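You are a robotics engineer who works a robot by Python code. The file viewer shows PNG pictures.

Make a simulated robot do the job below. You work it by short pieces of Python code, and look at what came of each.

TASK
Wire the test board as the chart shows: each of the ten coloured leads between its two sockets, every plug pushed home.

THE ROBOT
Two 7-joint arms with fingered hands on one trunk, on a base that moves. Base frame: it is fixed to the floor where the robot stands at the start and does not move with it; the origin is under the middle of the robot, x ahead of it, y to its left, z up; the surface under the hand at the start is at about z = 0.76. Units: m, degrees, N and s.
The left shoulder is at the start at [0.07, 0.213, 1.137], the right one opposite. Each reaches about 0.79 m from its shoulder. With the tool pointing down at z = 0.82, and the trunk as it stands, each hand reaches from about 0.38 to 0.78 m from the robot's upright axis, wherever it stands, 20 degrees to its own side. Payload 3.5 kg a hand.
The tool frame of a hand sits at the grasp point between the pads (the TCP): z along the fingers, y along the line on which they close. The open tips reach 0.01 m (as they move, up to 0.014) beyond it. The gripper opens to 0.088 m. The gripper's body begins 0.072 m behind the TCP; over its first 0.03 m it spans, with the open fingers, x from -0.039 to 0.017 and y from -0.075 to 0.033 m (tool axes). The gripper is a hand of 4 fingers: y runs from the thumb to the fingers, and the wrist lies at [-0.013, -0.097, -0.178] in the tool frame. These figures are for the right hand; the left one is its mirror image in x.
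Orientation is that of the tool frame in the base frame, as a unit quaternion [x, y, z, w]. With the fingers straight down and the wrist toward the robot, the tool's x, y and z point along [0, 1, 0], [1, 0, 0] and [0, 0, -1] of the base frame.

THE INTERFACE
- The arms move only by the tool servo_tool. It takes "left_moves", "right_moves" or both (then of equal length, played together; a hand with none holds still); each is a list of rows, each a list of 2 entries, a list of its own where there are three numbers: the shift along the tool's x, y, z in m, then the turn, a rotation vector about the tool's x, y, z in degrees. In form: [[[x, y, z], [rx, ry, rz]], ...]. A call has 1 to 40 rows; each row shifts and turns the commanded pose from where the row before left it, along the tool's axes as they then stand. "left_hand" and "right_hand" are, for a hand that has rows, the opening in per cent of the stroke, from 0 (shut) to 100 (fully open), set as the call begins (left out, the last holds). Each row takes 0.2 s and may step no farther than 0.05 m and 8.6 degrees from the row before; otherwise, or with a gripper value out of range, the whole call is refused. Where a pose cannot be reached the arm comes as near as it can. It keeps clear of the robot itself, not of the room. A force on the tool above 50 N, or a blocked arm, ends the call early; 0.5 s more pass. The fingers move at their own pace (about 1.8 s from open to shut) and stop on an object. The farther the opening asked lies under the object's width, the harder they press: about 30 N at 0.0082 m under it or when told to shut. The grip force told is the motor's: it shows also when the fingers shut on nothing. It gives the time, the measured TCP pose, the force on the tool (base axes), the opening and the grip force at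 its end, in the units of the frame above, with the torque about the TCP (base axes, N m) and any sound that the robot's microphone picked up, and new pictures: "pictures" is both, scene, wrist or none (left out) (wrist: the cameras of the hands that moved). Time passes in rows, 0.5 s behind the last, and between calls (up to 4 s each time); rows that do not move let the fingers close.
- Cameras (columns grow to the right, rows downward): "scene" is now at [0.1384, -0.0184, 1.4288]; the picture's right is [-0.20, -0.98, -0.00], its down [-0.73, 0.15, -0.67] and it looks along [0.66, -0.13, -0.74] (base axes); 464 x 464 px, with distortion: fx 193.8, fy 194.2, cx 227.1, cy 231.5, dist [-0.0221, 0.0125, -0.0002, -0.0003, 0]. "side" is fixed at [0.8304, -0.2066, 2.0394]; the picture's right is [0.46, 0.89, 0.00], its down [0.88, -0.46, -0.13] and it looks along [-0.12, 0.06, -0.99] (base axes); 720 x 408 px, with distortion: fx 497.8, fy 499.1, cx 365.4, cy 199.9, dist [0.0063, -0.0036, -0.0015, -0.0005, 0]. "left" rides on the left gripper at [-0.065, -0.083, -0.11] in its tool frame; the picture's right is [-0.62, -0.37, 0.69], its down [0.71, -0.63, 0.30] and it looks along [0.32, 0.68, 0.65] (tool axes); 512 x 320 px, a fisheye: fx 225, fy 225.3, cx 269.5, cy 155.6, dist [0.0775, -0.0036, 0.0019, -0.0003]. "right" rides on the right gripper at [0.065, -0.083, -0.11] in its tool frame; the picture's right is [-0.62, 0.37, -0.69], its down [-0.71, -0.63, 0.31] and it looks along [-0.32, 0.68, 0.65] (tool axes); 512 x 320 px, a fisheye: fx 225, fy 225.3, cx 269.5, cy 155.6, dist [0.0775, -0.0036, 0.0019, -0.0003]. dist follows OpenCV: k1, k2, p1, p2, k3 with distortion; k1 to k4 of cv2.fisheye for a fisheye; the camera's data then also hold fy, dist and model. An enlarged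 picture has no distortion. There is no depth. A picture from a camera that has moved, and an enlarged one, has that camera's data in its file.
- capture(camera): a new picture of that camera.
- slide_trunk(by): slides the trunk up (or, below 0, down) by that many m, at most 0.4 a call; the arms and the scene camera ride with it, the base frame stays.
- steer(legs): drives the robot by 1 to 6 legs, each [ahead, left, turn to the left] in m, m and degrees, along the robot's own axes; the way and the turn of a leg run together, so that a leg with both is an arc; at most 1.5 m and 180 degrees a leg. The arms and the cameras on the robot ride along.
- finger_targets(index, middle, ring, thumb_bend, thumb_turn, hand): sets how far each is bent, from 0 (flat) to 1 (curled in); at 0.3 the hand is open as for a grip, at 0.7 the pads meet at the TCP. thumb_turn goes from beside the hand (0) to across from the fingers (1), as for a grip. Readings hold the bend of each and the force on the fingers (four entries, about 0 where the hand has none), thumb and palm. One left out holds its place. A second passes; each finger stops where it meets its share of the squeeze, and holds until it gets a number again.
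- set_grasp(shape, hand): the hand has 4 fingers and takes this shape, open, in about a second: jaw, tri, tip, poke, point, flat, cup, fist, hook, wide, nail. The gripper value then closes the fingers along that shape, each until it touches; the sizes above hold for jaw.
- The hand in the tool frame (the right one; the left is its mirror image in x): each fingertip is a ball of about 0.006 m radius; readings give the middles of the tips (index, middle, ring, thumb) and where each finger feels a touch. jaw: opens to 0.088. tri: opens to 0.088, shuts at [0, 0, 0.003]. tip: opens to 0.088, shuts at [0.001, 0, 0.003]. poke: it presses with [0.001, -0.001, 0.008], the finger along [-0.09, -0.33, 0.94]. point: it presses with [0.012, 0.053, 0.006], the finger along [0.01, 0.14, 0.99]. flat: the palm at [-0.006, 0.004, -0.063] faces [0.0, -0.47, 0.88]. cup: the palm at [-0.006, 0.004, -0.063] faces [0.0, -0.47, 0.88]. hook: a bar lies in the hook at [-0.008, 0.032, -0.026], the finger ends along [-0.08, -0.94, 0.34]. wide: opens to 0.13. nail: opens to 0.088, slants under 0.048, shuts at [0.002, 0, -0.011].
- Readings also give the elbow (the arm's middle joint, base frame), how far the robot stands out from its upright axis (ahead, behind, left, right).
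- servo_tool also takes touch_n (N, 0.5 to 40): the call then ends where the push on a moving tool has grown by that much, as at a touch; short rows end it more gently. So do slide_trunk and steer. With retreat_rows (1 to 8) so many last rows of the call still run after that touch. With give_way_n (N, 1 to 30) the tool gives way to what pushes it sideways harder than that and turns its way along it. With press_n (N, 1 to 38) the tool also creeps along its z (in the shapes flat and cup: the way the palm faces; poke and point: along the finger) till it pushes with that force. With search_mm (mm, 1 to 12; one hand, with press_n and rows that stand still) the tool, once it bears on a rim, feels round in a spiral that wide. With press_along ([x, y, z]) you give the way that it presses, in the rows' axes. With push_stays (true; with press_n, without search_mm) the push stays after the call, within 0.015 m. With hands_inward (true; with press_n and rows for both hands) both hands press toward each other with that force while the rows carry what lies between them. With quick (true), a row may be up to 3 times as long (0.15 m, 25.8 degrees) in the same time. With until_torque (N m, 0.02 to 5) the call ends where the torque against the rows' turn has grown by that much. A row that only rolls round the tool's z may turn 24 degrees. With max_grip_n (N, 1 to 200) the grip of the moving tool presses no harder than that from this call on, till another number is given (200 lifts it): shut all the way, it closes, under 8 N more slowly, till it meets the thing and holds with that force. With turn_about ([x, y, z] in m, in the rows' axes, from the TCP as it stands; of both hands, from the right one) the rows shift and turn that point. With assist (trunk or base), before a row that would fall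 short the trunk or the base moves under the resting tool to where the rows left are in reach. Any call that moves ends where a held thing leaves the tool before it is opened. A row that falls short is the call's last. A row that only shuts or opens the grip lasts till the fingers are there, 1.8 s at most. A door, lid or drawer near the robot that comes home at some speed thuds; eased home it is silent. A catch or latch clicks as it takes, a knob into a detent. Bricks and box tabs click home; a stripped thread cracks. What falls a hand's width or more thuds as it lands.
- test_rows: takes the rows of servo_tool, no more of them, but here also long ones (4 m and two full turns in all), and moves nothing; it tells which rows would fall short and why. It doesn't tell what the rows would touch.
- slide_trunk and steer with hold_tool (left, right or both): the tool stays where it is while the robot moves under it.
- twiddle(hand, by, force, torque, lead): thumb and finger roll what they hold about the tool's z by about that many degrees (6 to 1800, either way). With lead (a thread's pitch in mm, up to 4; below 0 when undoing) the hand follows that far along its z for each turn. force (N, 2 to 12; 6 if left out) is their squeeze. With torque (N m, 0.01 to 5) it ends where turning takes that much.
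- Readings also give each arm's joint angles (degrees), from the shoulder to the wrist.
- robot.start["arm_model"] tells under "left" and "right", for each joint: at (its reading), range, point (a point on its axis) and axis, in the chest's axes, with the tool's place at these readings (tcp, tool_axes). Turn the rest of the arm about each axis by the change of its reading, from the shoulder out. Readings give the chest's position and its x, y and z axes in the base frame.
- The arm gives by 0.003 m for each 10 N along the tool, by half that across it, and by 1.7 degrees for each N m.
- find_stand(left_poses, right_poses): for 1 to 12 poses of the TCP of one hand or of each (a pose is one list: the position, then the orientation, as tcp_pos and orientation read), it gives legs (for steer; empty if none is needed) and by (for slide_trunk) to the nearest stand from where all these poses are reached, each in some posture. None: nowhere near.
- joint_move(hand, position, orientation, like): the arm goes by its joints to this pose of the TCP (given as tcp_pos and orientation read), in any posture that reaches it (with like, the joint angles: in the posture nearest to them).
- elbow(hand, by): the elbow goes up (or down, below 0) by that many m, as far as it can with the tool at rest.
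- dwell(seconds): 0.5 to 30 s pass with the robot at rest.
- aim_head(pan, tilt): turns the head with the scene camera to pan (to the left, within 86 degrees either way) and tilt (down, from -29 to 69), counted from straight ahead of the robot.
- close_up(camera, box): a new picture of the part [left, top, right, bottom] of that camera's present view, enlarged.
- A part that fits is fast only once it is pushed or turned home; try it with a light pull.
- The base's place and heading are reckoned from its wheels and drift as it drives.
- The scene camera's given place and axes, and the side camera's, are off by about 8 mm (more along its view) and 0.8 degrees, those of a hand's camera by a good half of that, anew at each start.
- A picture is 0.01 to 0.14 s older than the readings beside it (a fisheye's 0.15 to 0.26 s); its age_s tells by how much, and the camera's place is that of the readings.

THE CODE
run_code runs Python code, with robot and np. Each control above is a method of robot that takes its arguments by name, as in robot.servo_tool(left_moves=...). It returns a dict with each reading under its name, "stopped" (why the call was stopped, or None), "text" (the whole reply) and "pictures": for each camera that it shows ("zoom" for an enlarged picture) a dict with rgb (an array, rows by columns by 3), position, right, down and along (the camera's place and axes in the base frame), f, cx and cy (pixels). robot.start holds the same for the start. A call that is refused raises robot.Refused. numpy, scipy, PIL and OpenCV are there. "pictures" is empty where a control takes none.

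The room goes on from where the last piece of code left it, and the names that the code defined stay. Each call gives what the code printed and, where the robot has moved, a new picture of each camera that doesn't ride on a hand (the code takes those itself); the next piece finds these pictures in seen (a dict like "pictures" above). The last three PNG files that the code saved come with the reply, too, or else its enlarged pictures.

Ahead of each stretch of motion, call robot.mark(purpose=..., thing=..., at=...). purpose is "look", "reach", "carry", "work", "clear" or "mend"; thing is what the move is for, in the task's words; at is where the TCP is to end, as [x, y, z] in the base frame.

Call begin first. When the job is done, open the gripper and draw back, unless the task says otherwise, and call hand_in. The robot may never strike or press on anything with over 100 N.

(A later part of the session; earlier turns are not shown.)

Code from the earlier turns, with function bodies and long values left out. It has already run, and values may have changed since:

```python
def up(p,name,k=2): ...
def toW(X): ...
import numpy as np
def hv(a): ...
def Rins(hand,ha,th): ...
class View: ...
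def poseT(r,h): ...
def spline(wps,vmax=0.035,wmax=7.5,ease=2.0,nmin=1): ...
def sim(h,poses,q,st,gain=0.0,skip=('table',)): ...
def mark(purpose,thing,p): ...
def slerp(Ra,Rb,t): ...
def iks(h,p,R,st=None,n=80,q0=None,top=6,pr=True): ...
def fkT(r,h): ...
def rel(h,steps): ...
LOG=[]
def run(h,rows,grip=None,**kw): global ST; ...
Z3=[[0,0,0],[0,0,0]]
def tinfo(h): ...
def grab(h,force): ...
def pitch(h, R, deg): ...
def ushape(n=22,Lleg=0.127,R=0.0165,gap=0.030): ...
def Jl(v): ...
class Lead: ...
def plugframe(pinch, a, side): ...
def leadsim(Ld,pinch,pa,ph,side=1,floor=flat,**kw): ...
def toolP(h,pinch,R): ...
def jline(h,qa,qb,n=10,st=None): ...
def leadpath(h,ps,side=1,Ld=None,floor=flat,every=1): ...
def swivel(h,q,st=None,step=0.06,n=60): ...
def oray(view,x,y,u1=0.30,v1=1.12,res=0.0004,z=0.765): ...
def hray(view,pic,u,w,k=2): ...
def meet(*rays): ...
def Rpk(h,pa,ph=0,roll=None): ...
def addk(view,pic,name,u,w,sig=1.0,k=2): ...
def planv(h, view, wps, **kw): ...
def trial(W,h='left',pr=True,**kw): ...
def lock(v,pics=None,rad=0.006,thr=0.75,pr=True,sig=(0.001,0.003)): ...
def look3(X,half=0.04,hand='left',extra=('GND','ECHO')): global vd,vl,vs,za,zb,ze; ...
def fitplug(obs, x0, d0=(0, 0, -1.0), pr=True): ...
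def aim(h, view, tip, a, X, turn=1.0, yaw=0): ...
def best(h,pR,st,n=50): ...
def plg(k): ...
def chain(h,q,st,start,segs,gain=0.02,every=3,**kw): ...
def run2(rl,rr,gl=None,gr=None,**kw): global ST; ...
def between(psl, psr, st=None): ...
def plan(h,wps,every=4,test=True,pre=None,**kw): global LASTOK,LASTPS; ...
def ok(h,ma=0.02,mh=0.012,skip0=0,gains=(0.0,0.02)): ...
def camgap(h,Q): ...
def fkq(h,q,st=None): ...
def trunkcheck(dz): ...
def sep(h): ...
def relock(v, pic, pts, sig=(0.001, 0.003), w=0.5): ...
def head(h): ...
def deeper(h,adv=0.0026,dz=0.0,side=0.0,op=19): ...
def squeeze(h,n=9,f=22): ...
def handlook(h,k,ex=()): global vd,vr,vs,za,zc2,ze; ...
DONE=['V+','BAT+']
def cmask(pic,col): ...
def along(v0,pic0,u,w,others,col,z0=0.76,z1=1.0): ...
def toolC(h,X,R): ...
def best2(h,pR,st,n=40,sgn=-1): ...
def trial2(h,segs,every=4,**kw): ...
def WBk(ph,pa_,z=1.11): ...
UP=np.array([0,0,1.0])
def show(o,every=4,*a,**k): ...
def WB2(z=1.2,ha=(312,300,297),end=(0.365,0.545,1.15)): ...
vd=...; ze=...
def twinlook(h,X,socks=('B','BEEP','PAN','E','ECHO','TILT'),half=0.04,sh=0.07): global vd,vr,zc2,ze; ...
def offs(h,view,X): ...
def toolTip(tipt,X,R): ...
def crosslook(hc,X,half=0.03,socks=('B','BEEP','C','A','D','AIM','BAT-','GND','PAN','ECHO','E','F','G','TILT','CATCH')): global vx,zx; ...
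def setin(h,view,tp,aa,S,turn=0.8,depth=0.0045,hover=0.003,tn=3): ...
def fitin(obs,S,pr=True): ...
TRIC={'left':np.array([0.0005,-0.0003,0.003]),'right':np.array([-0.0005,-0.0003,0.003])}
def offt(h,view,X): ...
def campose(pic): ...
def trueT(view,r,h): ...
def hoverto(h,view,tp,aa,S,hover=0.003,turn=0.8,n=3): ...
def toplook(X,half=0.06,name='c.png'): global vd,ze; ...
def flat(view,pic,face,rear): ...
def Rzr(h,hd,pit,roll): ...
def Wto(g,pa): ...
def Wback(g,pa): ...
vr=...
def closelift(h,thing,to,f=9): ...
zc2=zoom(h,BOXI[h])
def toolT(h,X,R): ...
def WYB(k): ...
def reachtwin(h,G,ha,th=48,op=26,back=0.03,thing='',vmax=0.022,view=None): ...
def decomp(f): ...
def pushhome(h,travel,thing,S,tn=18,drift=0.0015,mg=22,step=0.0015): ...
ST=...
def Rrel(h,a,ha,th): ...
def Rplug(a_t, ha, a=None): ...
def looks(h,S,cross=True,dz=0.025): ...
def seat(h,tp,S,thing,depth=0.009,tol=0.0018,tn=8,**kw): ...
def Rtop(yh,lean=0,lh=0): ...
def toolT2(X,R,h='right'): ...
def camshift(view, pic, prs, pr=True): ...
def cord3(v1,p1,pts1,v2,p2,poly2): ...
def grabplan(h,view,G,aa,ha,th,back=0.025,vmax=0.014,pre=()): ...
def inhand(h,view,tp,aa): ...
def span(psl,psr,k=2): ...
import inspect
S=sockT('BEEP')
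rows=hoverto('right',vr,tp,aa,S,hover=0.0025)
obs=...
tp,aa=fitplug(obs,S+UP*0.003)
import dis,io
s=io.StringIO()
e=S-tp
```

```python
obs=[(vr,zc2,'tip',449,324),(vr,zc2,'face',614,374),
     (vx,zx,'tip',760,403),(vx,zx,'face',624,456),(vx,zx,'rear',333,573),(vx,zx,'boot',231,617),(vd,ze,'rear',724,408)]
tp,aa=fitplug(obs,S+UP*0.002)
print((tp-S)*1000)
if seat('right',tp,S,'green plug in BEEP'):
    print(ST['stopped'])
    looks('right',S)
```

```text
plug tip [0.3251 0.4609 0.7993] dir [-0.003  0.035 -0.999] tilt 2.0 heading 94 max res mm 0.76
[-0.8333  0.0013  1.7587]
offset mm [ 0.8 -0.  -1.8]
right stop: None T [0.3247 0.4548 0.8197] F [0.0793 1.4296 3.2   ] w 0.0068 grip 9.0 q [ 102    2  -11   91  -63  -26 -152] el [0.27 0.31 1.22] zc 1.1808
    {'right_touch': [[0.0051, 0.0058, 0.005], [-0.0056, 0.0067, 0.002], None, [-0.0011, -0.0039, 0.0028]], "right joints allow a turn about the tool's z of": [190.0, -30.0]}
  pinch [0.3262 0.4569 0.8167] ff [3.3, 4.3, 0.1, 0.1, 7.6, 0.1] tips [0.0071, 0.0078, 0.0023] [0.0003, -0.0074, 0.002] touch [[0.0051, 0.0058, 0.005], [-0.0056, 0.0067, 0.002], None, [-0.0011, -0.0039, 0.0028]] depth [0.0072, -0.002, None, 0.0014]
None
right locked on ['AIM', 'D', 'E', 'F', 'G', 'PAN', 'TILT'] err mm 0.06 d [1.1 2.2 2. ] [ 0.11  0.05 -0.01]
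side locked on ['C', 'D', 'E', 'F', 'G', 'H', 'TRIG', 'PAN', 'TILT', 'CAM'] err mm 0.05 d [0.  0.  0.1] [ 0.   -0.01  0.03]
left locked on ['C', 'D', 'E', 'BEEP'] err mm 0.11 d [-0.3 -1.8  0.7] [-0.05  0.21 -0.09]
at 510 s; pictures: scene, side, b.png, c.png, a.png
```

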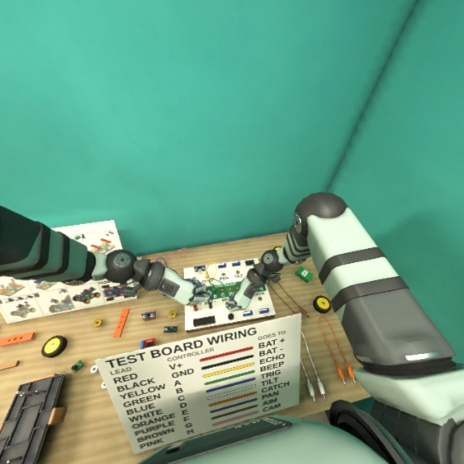

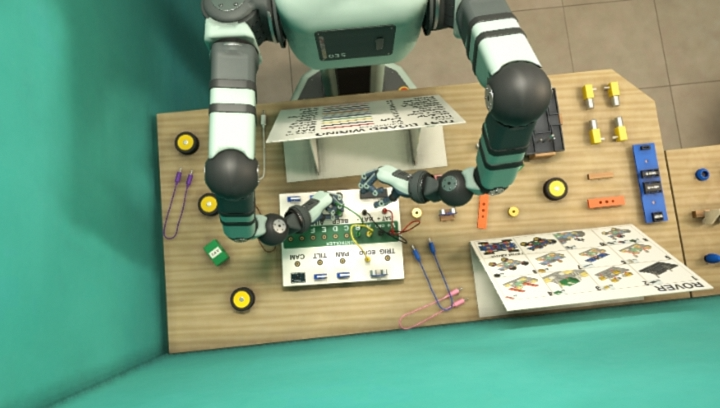

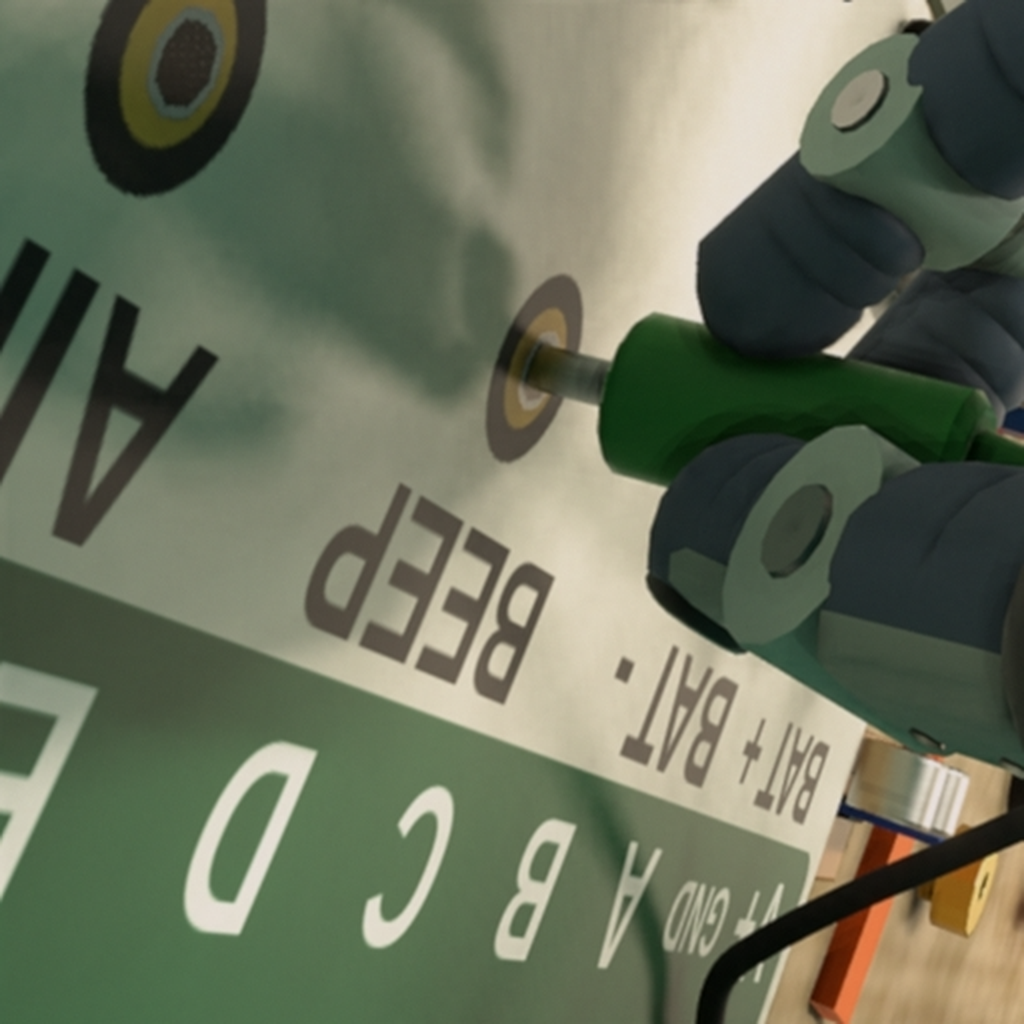

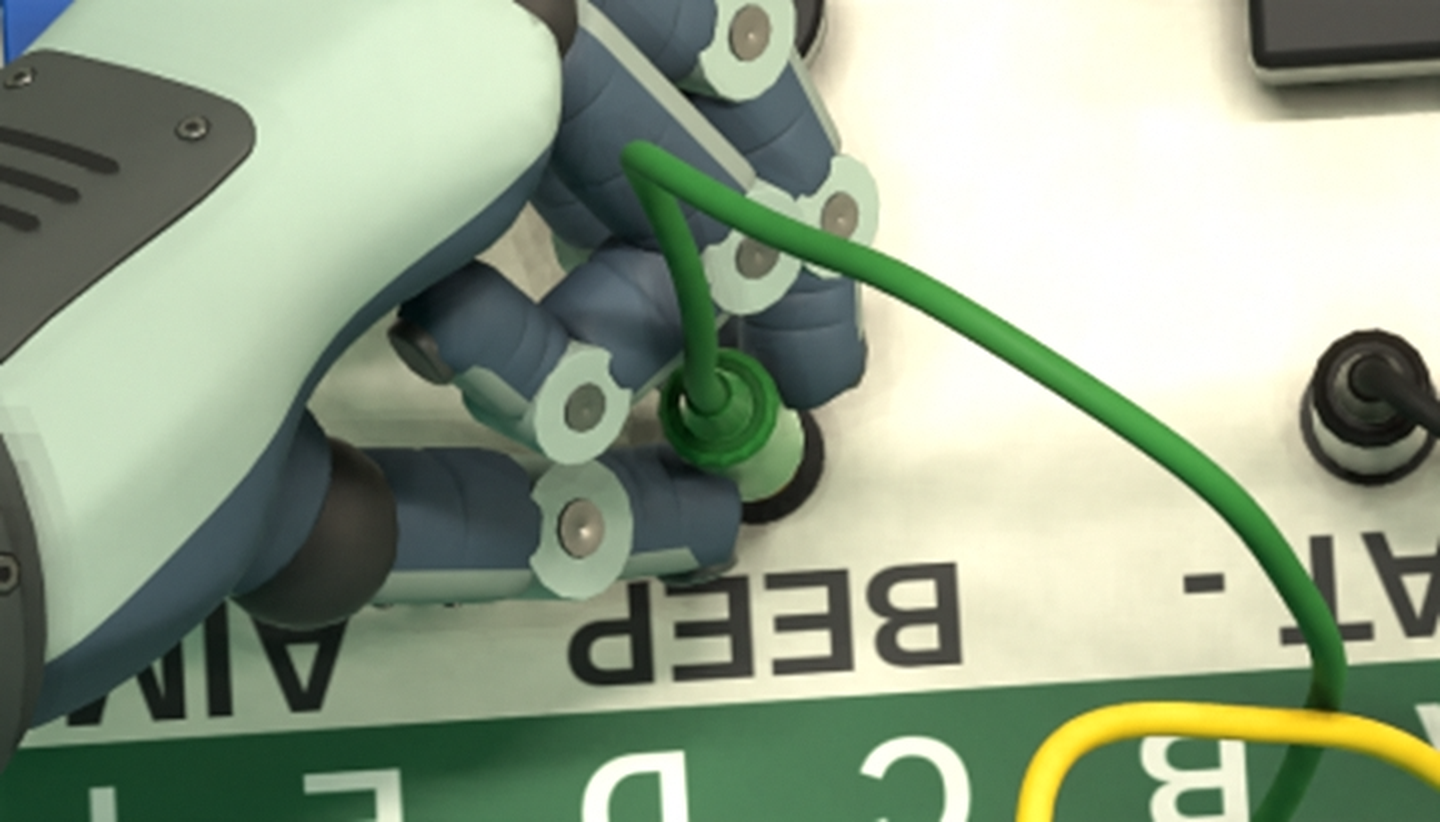

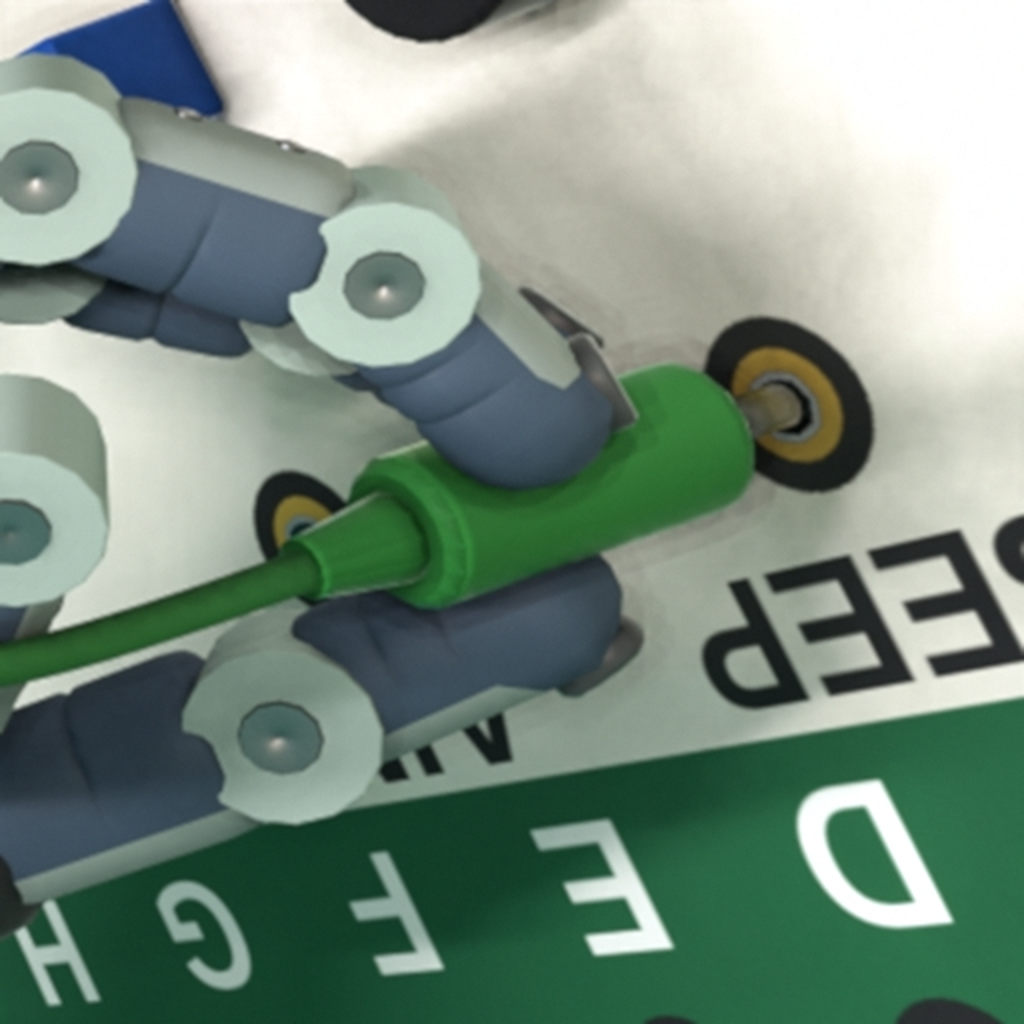

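```python
mark('work','green plug in BEEP',S+UP*0.015)
run('right',rel('right',[[0.0003,0.0009,-0.001]]*2),touch_n=8)
tinfo('right')
if not ST['stopped']:
    pushhome('right',0.011,'green plug in BEEP',S,tn=13,drift=0.0,mg=14)
looks('right',S,dz=0.015)
```

```text
right stop: None T [0.3248 0.4569 0.8181] F [-0.3738 -0.6858  5.4   ] w 0.0068 grip 8.4 q [ 102    2  -10   91  -63  -26 -152] el [0.27 0.3  1.22] zc 1.1817
    {'right_touch': [[0.0043, 0.006, 0.006], [-0.0063, 0.0067, 0.0025], None, [-0.0009, -0.0041, 0.0027]], "right joints allow a turn about the tool's z of": [190.0, -30.0]}
  pinch [0.3263 0.459  0.8151] ff [4.6, 4.6, 0.0, 0.1, 8.2, 0.1] tips [0.0071, 0.0078, 0.0023] [-0.0009, -0.0077, 0.0019] touch [[0.0043, 0.006, 0.006], [-0.0063, 0.0067, 0.0025], None, [-0.0009, -0.0041, 0.0027]] depth [0.0075, -0.0021, None, 0.0014]
right stop: None T [0.3244 0.4566 0.8103] F [-1.1195 -1.5188 11.7   ] w 0.0061 grip 13.9 q [ 101    2  -10   89  -63  -26 -152] el [0.28 0.3  1.2 ] zc 1.1819
    {'right_touch': [[0.0047, 0.0064, 0.0046], [-0.0065, 0.0074, 0.002], None, [-0.0021, -0.0031, 0.0013]], "right joints allow a turn about the tool's z of": [190.0, -30.0], 'heard': 'snap'}
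HEARD snap
  pinch [0.3259 0.4587 0.8073] ff [8.5, 8.2, 0.1, 0.0, 14.4, 0.0] tips [0.0073, 0.0072, 0.0032] [-0.0016, -0.008, 0.0021] touch [[0.0047, 0.0064, 0.0046], [-0.0065, 0.0074, 0.002], None, [-0.0021, -0.0031, 0.0013]] depth [0.0066, -0.0026, None, -0.0004]
right locked on ['C', 'AIM', 'D', 'E', 'F', 'G', 'TILT'] err mm 0.05 d [2.1 0.  1.2] [ 0.12  0.   -0.09]
side locked on ['C', 'D', 'E', 'F', 'G', 'H', 'TRIG', 'PAN', 'TILT', 'CAM'] err mm 0.05 d [0.  0.  0.1] [-0.   -0.01  0.03]
left locked on ['C', 'D', 'E'] err mm 0.06 d [-0.8 -1.2  1. ] [-0.15  0.06 -0.2 ]
at 514 s; pictures: scene, side, b.png, c.png, a.png
```

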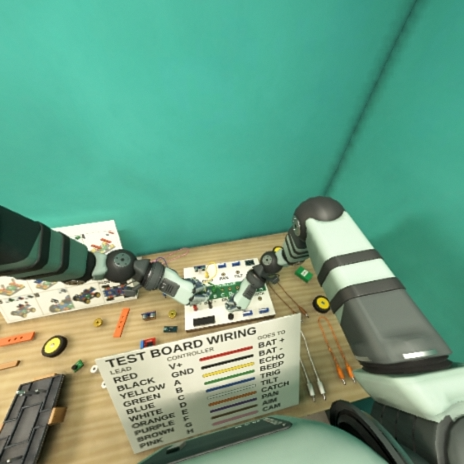

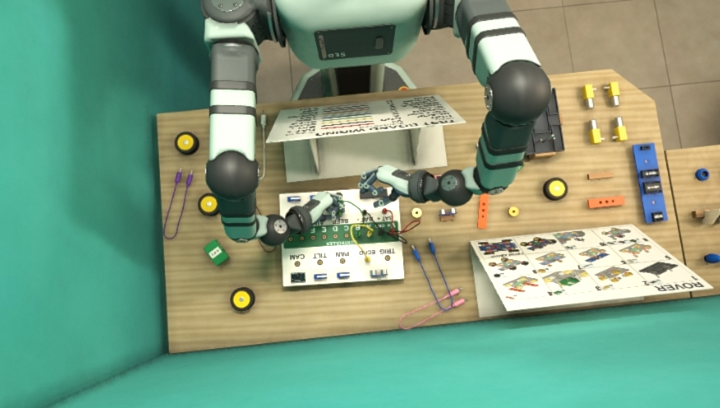

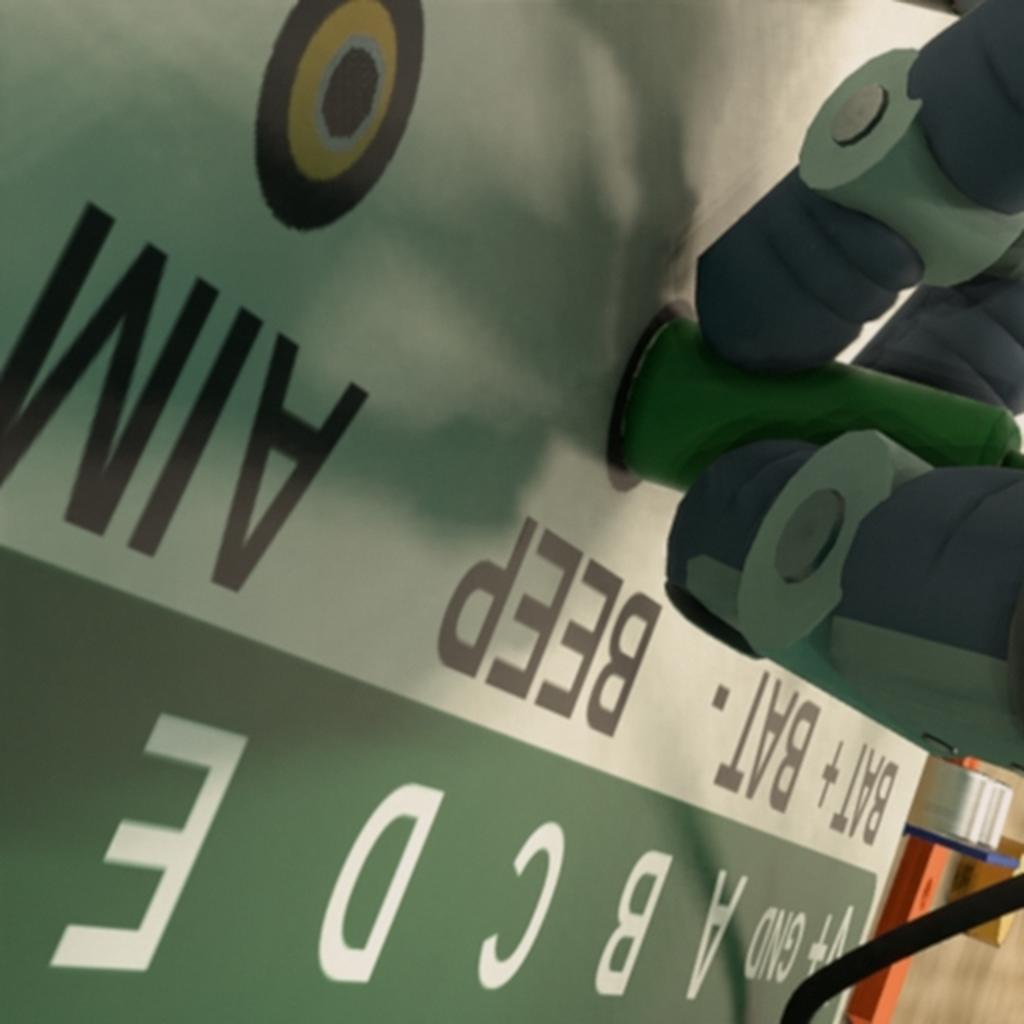

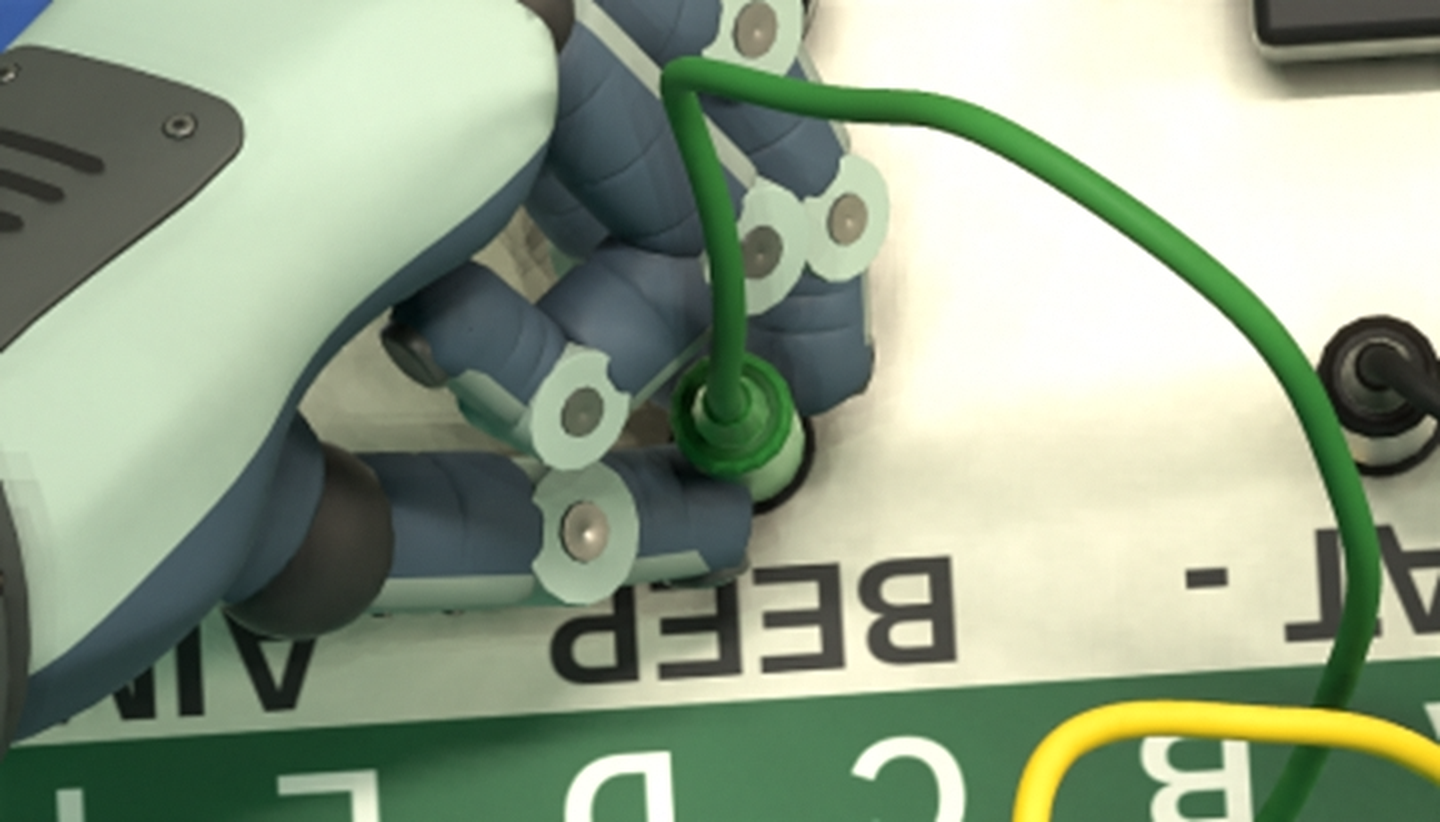

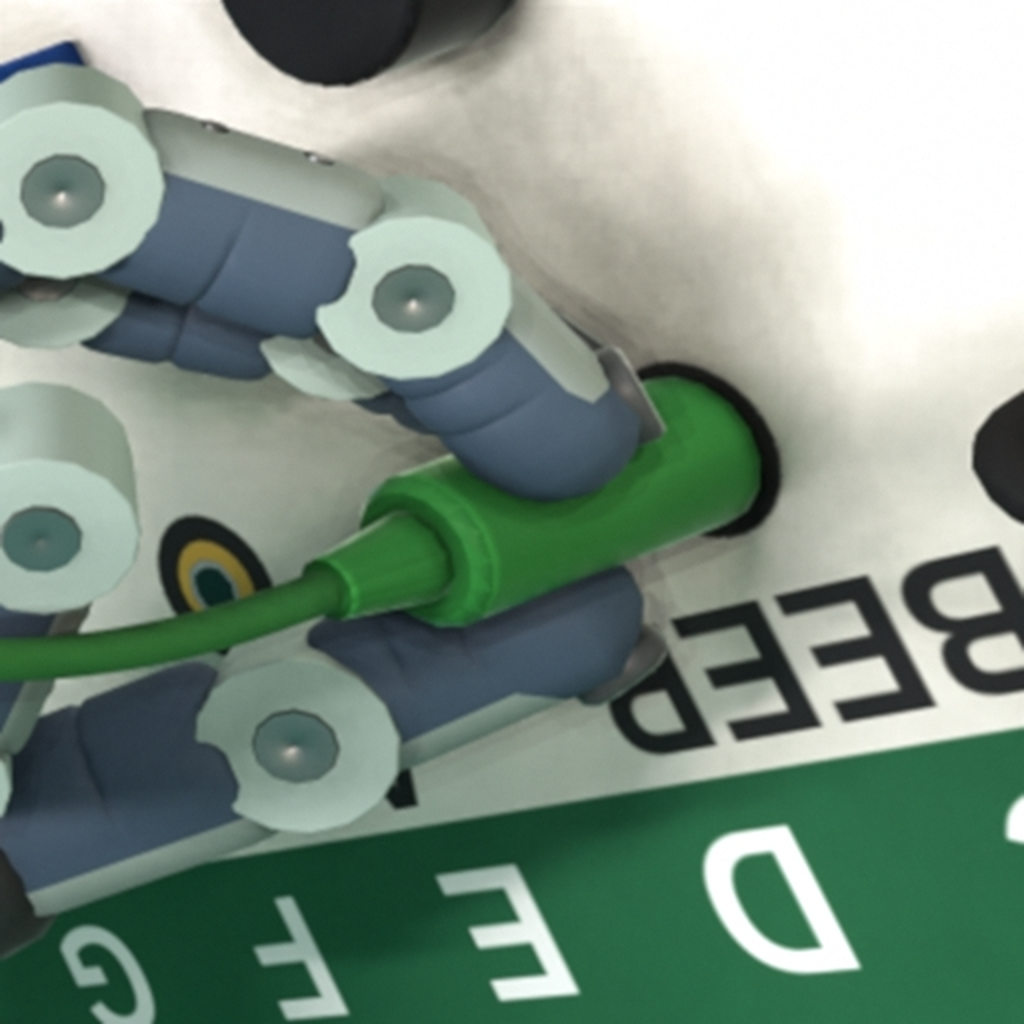

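```python
DONE.append('BEEP')
toplook(np.array([0.51,0.67,0.7665]),0.11)
print(decomp(flat)); print(decomp(Rtop)); print(decomp(Rins)); print(decomp(Rrel)); print(decomp(toolT)); print(TRIC); print(decomp(closelift)); print(decomp(grabplan)); print(decomp(toplook)); print(decomp(camshift)); print(decomp(twinlook))
vs=View('scene'); zs=vs.zoomat(toW(np.array([0.42,0.56,0.8])),0.2); up(zs,'a.png',2)
```

```text
side locked on ['C', 'D', 'E', 'F', 'G', 'H', 'TRIG', 'PAN', 'TILT', 'CAM'] err mm 0.05 d [0.  0.  0.1] [-0.   -0.01  0.03]
  append ZP; <CALL_INTRINSIC_1 INTRINSIC_LIST_TO_TUPLE>; <CALL_FUNCTION_EX >; f=[view,pic]+face;   append ZP; <CALL_INTRINSIC_1 INTRINSIC_LIST_TO_TUPLE>; <CALL_FUNCTION_EX >; r=[view,pic]+rear; a=((f-r)/np.linalg.norm((f-r))); m=((f+r)/2); tip=(m+(a*0.026)); pa=np.degrees(np.arctan2(a[1],a[0])); print(('len %.1f tip'%(1000*np.linalg.norm((f-r)))),tip,('pa %.1f'%pa)); return [tip,a,pa]
y=hv(yh); z=-UP; R=np.stack([np.cross(y,z),y,z],1); return (rv((np.radians(lean)*np.cross(z,hv(lh))))@R)
return Rgrip(hand,DN,hv(ha),th)
n=(hv(ha)-(a*(hv(ha)@a))); n=(n/=np.linalg.norm(n)); return [Rgrip(h,a,n,th),n]
return [(np.array(X,float)-(R@TRIC[h])),R]
{'left': array([ 0.0005, -0.0003,  0.003 ]), 'right': array([-0.0005, -0.0003,  0.003 ])}
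R=poseT(ST,h)[1]; run(h,([Z3]*6),11,5,3,list((R.T@-UP)) kw('grip', 'max_grip_n', 'press_n', 'press_along')); tinfo(h); ff=ST[(h+'_finger forces')]; IF_FALSE (min(ff[0],ff[4])bool(<)0.7) ->252; print('NO GRIP'); return False; mark('carry',thing,to); run(h,rel(h,[]+((0, 0, 0.002), (0, 0, 0.003), (0, 0, 0.005)))); tinfo(h); IF_FALSE ST['stopped'] ->376; return False; run(h,([Z3]*4),0,f kw('grip', 'max_grip_n')); tinfo(h); ff=ST[(h+'_finger forces')]; return (min(ff[0],ff[4])>2)
R=Rrel(h,aa,ha,th)#0; n=Rrel(h,aa,ha,th)#1; W=(list(pre)+[toolT(h,((G-(n*back))+(UP*0.002)),R),toolT(h,G,R)]); return planv(h,view,W,0,vmax kw('every', 'vmax'))
vd=View('side'); vd.zoomat(toW(np.array([]+(0.38, 0.46, 0.8))),0.13); ze=vd.zoomat(toW(np.array(X)),half); lock(vd); up(ze,name,2); return None
A=np.zeros((3, 3)); b=np.zeros(3); rs=[]; X=each(prs)#0; u=each(prs)#1#0; w=each(prs)#1#1; o=hray(view,pic,u,w)#0; d=hray(view,pic,u,w)#1; o=toT(o); d=(RT.T@d); M=(np.eye(3)-np.outer(d,d)); A=(A+=M); b=(b+=(M@(np.array(X)-o))); rs.append([M,(np.array(X)-o)]); <JUMP_BACKWARD to L1>; prs; lam=0.004; t=np.linalg.solve((A+(lam*np.eye(3))),b); IF_FALSE pr ->798; M=each(rs)#0; v=each(rs)#1;   append (1000*np.linalg.norm((M@(v-t)))); <JUMP_BACKWARD to L3>; rs; v=v; M=M; print('cam shift mm',np.round((t*1000),1),'res',np.round([],2)); return t; <SWAP>; ?; <SWAP>; v=?; M=?; <RERAISE >
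vr=View(h); f=vr.fix(vr.full); k=each(socks); px=proj(f,sockW(k)); px=np.ravel(px); IF_FALSE (15bool(<)px[0]) ->226; IF_TRUE (px[0]bool(<)497) ->224; <JUMP_BACKWARD to L1>; <JUMP_FORWARD to L4>; socks; <JUMP_BACKWARD to L1>; IF_FALSE (15bool(<)px[1]) ->270; IF_TRUE (px[1]bool(<)305) ->268; <JUMP_BACKWARD to L1>; <JUMP_FORWARD to L7>; ?; <JUMP_BACKWARD to L1>; vr.zoomat(sockW(k),0.025); <JUMP_BACKWARD to L1>; ?; zc2=vr.zoomat(toW(np.array(X)),half); lock(vr); vd=View('side'); vd.zoomat(toW(np.array([]+(0.38, 0.46, 0.8))),0.13); ze=vd.zoomat(toW(np.array(X)),sh); lock(vd); up(zc2,'b.png',2); up(ze,'c.png',2); return None
at 514 s; pictures: c.png, a.png
```

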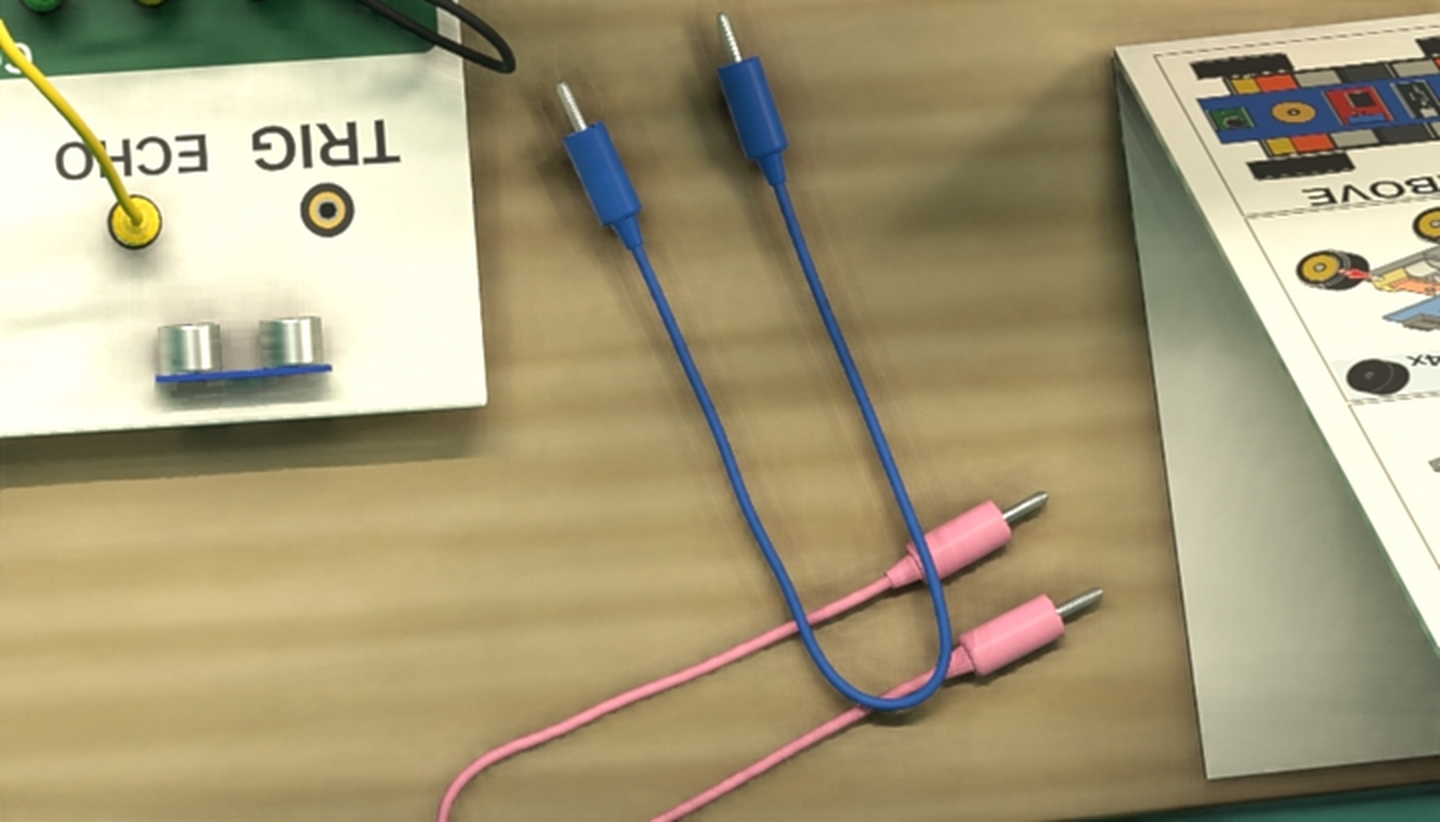

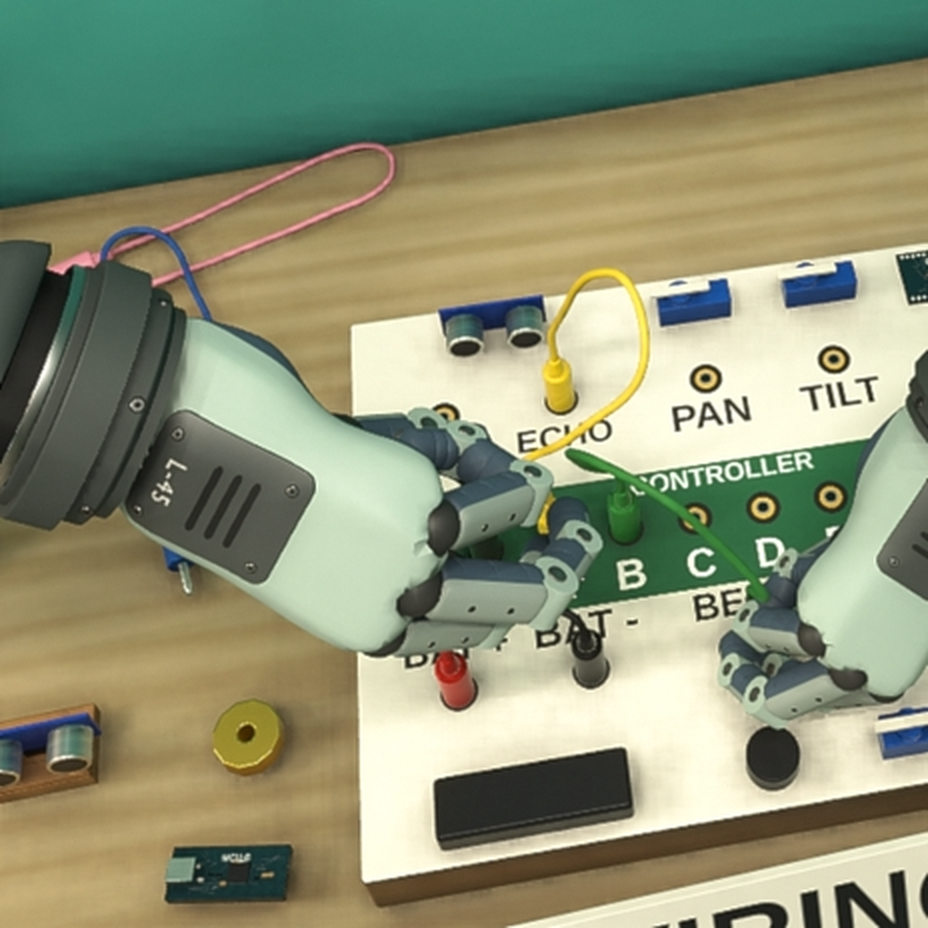

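```python
b1=flat(vd,ze,(583,131),(622,221)); b2=flat(vd,ze,(739,62),(767,155))
k1=flat(vd,ze,(1001,518),(920,560)); k2=flat(vd,ze,(1053,614),(972,654))
print([ (k,[x for x in v]) for k,v in []])
print(decomp(iks)); print(decomp(trial2))
print(ST['left_joint angles'],ST['right_joint angles'])
for h,yh in (('right',b2[2]+90),('right',b2[2]-90),('left',b2[2]+90),('left',b2[2]-90)):
    for nm,b in (('b1',b1),('b2',b2)):
        X=b[0]-b[1]*0.026; R=Rtop(b[2]+(yh-b2[2]))
        print(h,nm,round(yh%360),'x along plug',np.round(R[:,0]@b[1],2))
        p,R=toolT(h,X,R); iks(h,p,R,top=2)
```

```text
len 25.8 tip [0.4192 0.6363 0.7665] pa -162.7
len 25.6 tip [0.4046 0.6812 0.7665] pa -169.7
len 24.2 tip [0.5383 0.7516 0.7665] pa 111.2
len 23.9 tip [0.5645 0.7625 0.7665] pa 110.0
[]
IF_TRUE st ->52; st; st=standT(ST); s=solve(h,st,p,R,n); IF_NOT_NONE s ->126; IF_FALSE pr ->122; print('no IK'); return []; q=np.degrees(s['q']); sc_=((np.minimum(s['jm'],25)+(400*np.minimum(s['cl'],0.06)))+(400*np.minimum(s['cs'],0.02))); IF_NONE q0 ->462; sc_=(sc_-(0.08*np.linalg.norm((q-np.array(q0)),1 kw('axis',)))); out=[]; i=each(np.argsort(-sc_)); <MAKE_FUNCTION >; <SET_FUNCTION_ATTRIBUTE closure>; IF_TRUE <code>(out()) ->574; <JUMP_BACKWARD to L5>; out.append(q[i]); IF_FALSE pr ->852; print('  ik',np.round(q[i]).astype(int),('jm %.0f cl %.3f %s self %.2f'%[s['jm'][i],s['cl'][i],s['w'][i],s['cs'][i]]),np.round(s['el'][i],2)); IF_TRUE (len(out)bool(>=)top) ->886; <JUMP_BACKWARD to L5>; [i,q]; return out; all; return out
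p=poseT(ST,h)#0; R=poseT(ST,h)#1; ps=[]; cur=[p,R]; W=each(segs); <BUILD_MAP >; <DICT_MERGE >; <CALL_FUNCTION_EX >; s=kw; ps=(ps+=s); cur=s[-1]; <JUMP_BACKWARD to L1>; [([cur]+W)]; o=sim(h,ps,ST[(h+'_joint angles')],standT(ST),0.02); IF_FALSE every ->342; i=each(enumerate(o))#0; x=each(enumerate(o))#1; IF_TRUE ((i%every)bool(==)0) ->312; IF_TRUE (ibool(==)(len(o)-1)) ->312; <JUMP_BACKWARD to L3>;   append x; <JUMP_BACKWARD to L3>; enumerate(o); x=x; i=i; show([],1); k=int(np.ceil((len(ps)/40))); <BUILD_MAP >; <BUILD_MAP >; <DICT_MERGE >; <CALL_FUNCTION_EX >; t=torows(p,R,(ps[[(k-1),-1,k]][None:39]+[ps[-1]]))['text'].split('\n')[0]; print(len(ps),'k',k,t[None:300]); return ps; (); x=spline; i=robot.test_rows; <RERAISE >
[129.9, 1.2, -2.1, 115.0, -61.6, -20.6, -146.7] [100.6, 2.1, -10.1, 89.3, -62.6, -26.1, -151.7]
right b1 280 x along plug -1.0
no IK
right b2 280 x along plug -1.0
no IK
right b1 100 x along plug 1.0
no IK
right b2 100 x along plug 1.0
no IK
left b1 280 x along plug -1.0
  ik [ 97  10   7  74 -30 -15 -72] jm 33 cl 0.051 rover self 0.08 [0.28 0.79 1.19]
  ik [ 94  21  28  76  -8 -19 -88] jm 44 cl 0.051 rover self 0.10 [0.27 0.84 1.18]
left b2 280 x along plug -1.0
  ik [ 94   3 -18  68 -56 -11 -63] jm 26 cl 0.044 rover self 0.07 [0.28 0.76 1.18]
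  ik [ 97  16   7  74 -31 -23 -82] jm 39 cl 0.044 rover self 0.09 [0.27 0.82 1.19]
left b1 100 x along plug 1.0
  ik [ 55 -20 131  12 -54 101 -92] jm 3 cl -0.022 chart self -0.01 [0.22 0.62 1.04]
left b2 100 x along plug 1.0
  ik [ 82 -20  17  39  74 -37  70] jm 3 cl 0.041 chart self 0.02 [0.25 0.63 1.12]
at 514 s; pictures: none, as the robot has not moved
```

```python
print(decomp(show)); print(decomp(spline)[:300]); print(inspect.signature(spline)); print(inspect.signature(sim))
for e in LOG[-32:]:
    h=e[0]; p,R=poseT(e[3],h); print(h,len(e[2]),np.round(p,3),'z',np.round(R[:,2],2),'y',np.round(R[:,1],2),round(e[3]['time'],1) if 'time' in e[3] else '')
qL=ST['left_joint angles']
for p in ([0.44,0.58,1.14],[0.44,0.58,1.2],[0.44,0.55,1.24]):
    for lean,lh in ((35,290),(55,290),(45,320),(70,290)):
        R=Rtop(280,lean,lh); print(p,lean,lh,'a',np.round(-R[:,0],2)); iks('left',np.array(p),R,top=1,q0=qL)
```

```text
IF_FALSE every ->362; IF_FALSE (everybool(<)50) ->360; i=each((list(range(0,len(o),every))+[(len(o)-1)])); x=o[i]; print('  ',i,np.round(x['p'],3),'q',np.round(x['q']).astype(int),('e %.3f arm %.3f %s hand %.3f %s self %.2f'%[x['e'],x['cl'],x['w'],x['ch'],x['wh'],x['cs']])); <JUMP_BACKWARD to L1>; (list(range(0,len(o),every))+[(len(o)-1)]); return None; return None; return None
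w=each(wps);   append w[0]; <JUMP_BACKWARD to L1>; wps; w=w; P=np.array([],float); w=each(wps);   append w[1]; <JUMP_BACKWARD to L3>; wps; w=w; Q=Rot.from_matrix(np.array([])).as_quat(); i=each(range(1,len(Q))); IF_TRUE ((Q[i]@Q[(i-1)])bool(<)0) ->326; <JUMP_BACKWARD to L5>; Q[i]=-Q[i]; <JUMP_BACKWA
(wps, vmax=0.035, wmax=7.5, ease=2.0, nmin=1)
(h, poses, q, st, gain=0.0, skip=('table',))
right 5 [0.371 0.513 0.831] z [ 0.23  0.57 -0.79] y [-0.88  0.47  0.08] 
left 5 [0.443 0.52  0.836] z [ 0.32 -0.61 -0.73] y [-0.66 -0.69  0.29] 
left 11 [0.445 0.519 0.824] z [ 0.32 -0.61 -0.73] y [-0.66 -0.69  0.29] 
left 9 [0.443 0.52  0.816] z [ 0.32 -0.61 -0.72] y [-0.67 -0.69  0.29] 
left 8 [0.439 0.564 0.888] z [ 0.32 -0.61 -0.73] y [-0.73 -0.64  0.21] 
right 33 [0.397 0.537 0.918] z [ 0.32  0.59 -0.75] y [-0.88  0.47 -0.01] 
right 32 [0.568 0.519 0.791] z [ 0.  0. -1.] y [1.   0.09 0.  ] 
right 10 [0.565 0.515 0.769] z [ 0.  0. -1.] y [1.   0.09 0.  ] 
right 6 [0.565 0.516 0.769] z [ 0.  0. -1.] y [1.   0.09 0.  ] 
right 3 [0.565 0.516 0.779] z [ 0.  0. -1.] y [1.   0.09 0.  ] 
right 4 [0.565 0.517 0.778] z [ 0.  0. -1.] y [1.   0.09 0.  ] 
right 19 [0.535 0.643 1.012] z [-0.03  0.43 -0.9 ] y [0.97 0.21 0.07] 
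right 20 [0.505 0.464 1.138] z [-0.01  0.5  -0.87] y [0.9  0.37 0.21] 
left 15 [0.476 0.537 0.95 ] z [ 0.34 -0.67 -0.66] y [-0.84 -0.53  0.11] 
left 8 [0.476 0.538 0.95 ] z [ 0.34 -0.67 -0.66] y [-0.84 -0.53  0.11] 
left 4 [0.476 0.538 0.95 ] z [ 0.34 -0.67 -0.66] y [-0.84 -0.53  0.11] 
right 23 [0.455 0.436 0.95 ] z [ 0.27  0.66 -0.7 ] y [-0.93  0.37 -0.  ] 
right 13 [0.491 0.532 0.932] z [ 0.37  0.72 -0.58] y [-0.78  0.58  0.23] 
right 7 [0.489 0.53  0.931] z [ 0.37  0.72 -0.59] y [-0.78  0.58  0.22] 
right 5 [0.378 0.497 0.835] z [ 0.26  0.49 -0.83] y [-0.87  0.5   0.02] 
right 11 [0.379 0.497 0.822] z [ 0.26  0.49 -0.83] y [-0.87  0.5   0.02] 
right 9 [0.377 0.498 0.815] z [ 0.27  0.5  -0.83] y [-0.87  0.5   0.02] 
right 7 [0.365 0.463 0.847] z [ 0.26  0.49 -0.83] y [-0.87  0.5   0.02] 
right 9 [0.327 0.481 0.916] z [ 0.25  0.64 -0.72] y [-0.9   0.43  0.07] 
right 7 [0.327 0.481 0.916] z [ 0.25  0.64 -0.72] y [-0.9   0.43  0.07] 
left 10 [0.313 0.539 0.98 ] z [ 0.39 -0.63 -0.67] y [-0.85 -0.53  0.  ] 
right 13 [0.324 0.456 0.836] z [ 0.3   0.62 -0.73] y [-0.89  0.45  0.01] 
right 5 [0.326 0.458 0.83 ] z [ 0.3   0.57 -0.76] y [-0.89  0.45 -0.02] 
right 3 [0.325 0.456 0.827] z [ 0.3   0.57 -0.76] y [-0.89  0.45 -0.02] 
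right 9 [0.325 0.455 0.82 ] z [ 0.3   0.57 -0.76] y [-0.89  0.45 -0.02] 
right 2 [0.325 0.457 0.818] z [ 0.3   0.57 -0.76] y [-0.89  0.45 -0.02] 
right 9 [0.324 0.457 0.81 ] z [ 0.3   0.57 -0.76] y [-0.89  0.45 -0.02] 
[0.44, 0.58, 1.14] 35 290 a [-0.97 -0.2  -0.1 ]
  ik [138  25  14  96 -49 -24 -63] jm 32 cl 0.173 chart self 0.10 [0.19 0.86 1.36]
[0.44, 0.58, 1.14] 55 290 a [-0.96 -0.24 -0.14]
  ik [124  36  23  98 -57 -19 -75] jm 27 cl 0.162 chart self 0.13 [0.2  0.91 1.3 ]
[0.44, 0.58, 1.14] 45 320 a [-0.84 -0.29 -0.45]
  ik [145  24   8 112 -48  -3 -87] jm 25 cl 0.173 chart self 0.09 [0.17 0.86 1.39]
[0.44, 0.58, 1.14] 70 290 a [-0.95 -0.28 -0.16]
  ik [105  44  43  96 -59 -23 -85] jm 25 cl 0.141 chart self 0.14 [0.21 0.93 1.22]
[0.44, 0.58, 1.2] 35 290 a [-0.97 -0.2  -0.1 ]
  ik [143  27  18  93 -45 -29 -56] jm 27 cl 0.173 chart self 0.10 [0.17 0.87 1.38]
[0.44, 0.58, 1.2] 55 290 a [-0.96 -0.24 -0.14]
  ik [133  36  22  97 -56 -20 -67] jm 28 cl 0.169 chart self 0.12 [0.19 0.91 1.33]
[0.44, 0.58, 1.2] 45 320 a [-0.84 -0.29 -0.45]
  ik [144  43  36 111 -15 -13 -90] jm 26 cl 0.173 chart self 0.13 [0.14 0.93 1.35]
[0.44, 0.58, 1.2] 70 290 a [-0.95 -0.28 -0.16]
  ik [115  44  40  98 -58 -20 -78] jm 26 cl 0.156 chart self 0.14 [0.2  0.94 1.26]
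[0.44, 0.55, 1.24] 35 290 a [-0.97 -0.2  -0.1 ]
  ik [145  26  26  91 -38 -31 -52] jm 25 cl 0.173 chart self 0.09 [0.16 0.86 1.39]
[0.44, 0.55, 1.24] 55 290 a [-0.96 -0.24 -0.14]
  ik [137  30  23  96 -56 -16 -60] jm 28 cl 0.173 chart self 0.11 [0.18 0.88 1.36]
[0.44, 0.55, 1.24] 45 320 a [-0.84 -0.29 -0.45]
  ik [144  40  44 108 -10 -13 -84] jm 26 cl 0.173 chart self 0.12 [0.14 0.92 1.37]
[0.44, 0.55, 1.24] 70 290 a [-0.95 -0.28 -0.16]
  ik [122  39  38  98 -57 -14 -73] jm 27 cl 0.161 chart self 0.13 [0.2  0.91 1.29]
at 514 s; pictures: none, as the robot has not moved
```

```python
tb,ab,pab=b2
Gb=tb-ab*0.026; Rb=Rtop(pab+90)
print('yh',pab+90, Rb[:,0]@ab)
pL,RL=poseT(ST,'left'); pR,RR=poseT(ST,'right')
WL=[(np.array([0.37,0.64,0.98]),slerp(RL,Rb,0.5)),(np.array([0.425,0.69,0.89]),Rb),toolT('left',Gb+UP*0.022,Rb)]
rl=plan('left',WL,every=5,vmax=0.025); okl=ok('left',ma=0.015,mh=0.008); psl=LASTPS
Rw=Rins('right',66,47)
WR=[(pR-hv(64)*0.02+UP*0.014,RR),(np.array([0.335,0.385,0.885]),slerp(RR,Rw,0.4)),(np.array([0.42,0.41,0.95]),Rw)]
rr=plan('right',WR,every=5,vmax=0.02); okr=ok('right',skip0=4); psr=LASTPS
print(okl,okr,between(psl,psr))
```

```text
yh -79.66770629367241 -0.9999999999999999
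gain 0.0 arm 0.055 rover @20 hand 0.034 rover @20 maxerr 0.000 end q [101  12  -1  76 -38 -20 -76]
   0 [0.314 0.543 0.98 ] q [ 130    4    0  115  -58  -22 -146] e 0.000 arm 0.131 chart hand 0.072 chart self 0.05
   5 [0.351 0.612 0.98 ] q [ 133   20    3  113  -40  -28 -128] e 0.000 arm 0.155 chart hand 0.108 gus self 0.09
   10 [0.392 0.663 0.965] q [ 132   25    8  105  -25  -30 -104] e 0.000 arm 0.168 chart hand 0.120 chart self 0.10
   15 [0.425 0.69  0.89 ] q [118  25  14  92 -14 -29 -88] e 0.000 arm 0.107 rover hand 0.079 rover self 0.10
   20 [0.43  0.686 0.792] q [100  24  19  79 -15 -26 -92] e 0.000 arm 0.055 rover hand 0.034 rover self 0.11
   20 [0.43  0.686 0.792] q [100  24  19  79 -15 -26 -92] e 0.000 arm 0.055 rover hand 0.034 rover self 0.11
gain 0.02 arm 0.055 rover @20 hand 0.034 rover @20 maxerr 0.000 end q [100  24  19  79 -15 -26 -92]
21 rows: every row is in reach
gain 0.0 arm 0.104 plugs @0 hand 0.003 partsN @1 maxerr 0.000 end q [ 106   19    5   65  -75  -56 -127]
   0 [0.322 0.453 0.813] q [ 101    4   -8   90  -60  -28 -153] e 0.000 arm 0.104 plugs hand 0.004 partsN self 0.07
   5 [0.328 0.39  0.871] q [ 111   14  -11   94  -60  -40 -157] e 0.000 arm 0.137 chart hand 0.054 partsN self 0.09
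   10 [0.39  0.395 0.934] q [ 112   24    5   81  -56  -56 -147] e 0.000 arm 0.144 chart hand 0.103 plugs self 0.10
   13 [0.42 0.41 0.95] q [ 109   25   15   73  -53  -62 -143] e 0.000 arm 0.137 chart hand 0.119 plugs self 0.11
gain 0.02 arm 0.104 plugs @0 hand 0.003 partsN @1 maxerr 0.000 end q [ 109   25   15   73  -53  -62 -143]
14 rows: every row is in reach
arms apart 0.111 @0
True True 0.11130645165459074
at 514 s; pictures: scene, side
```

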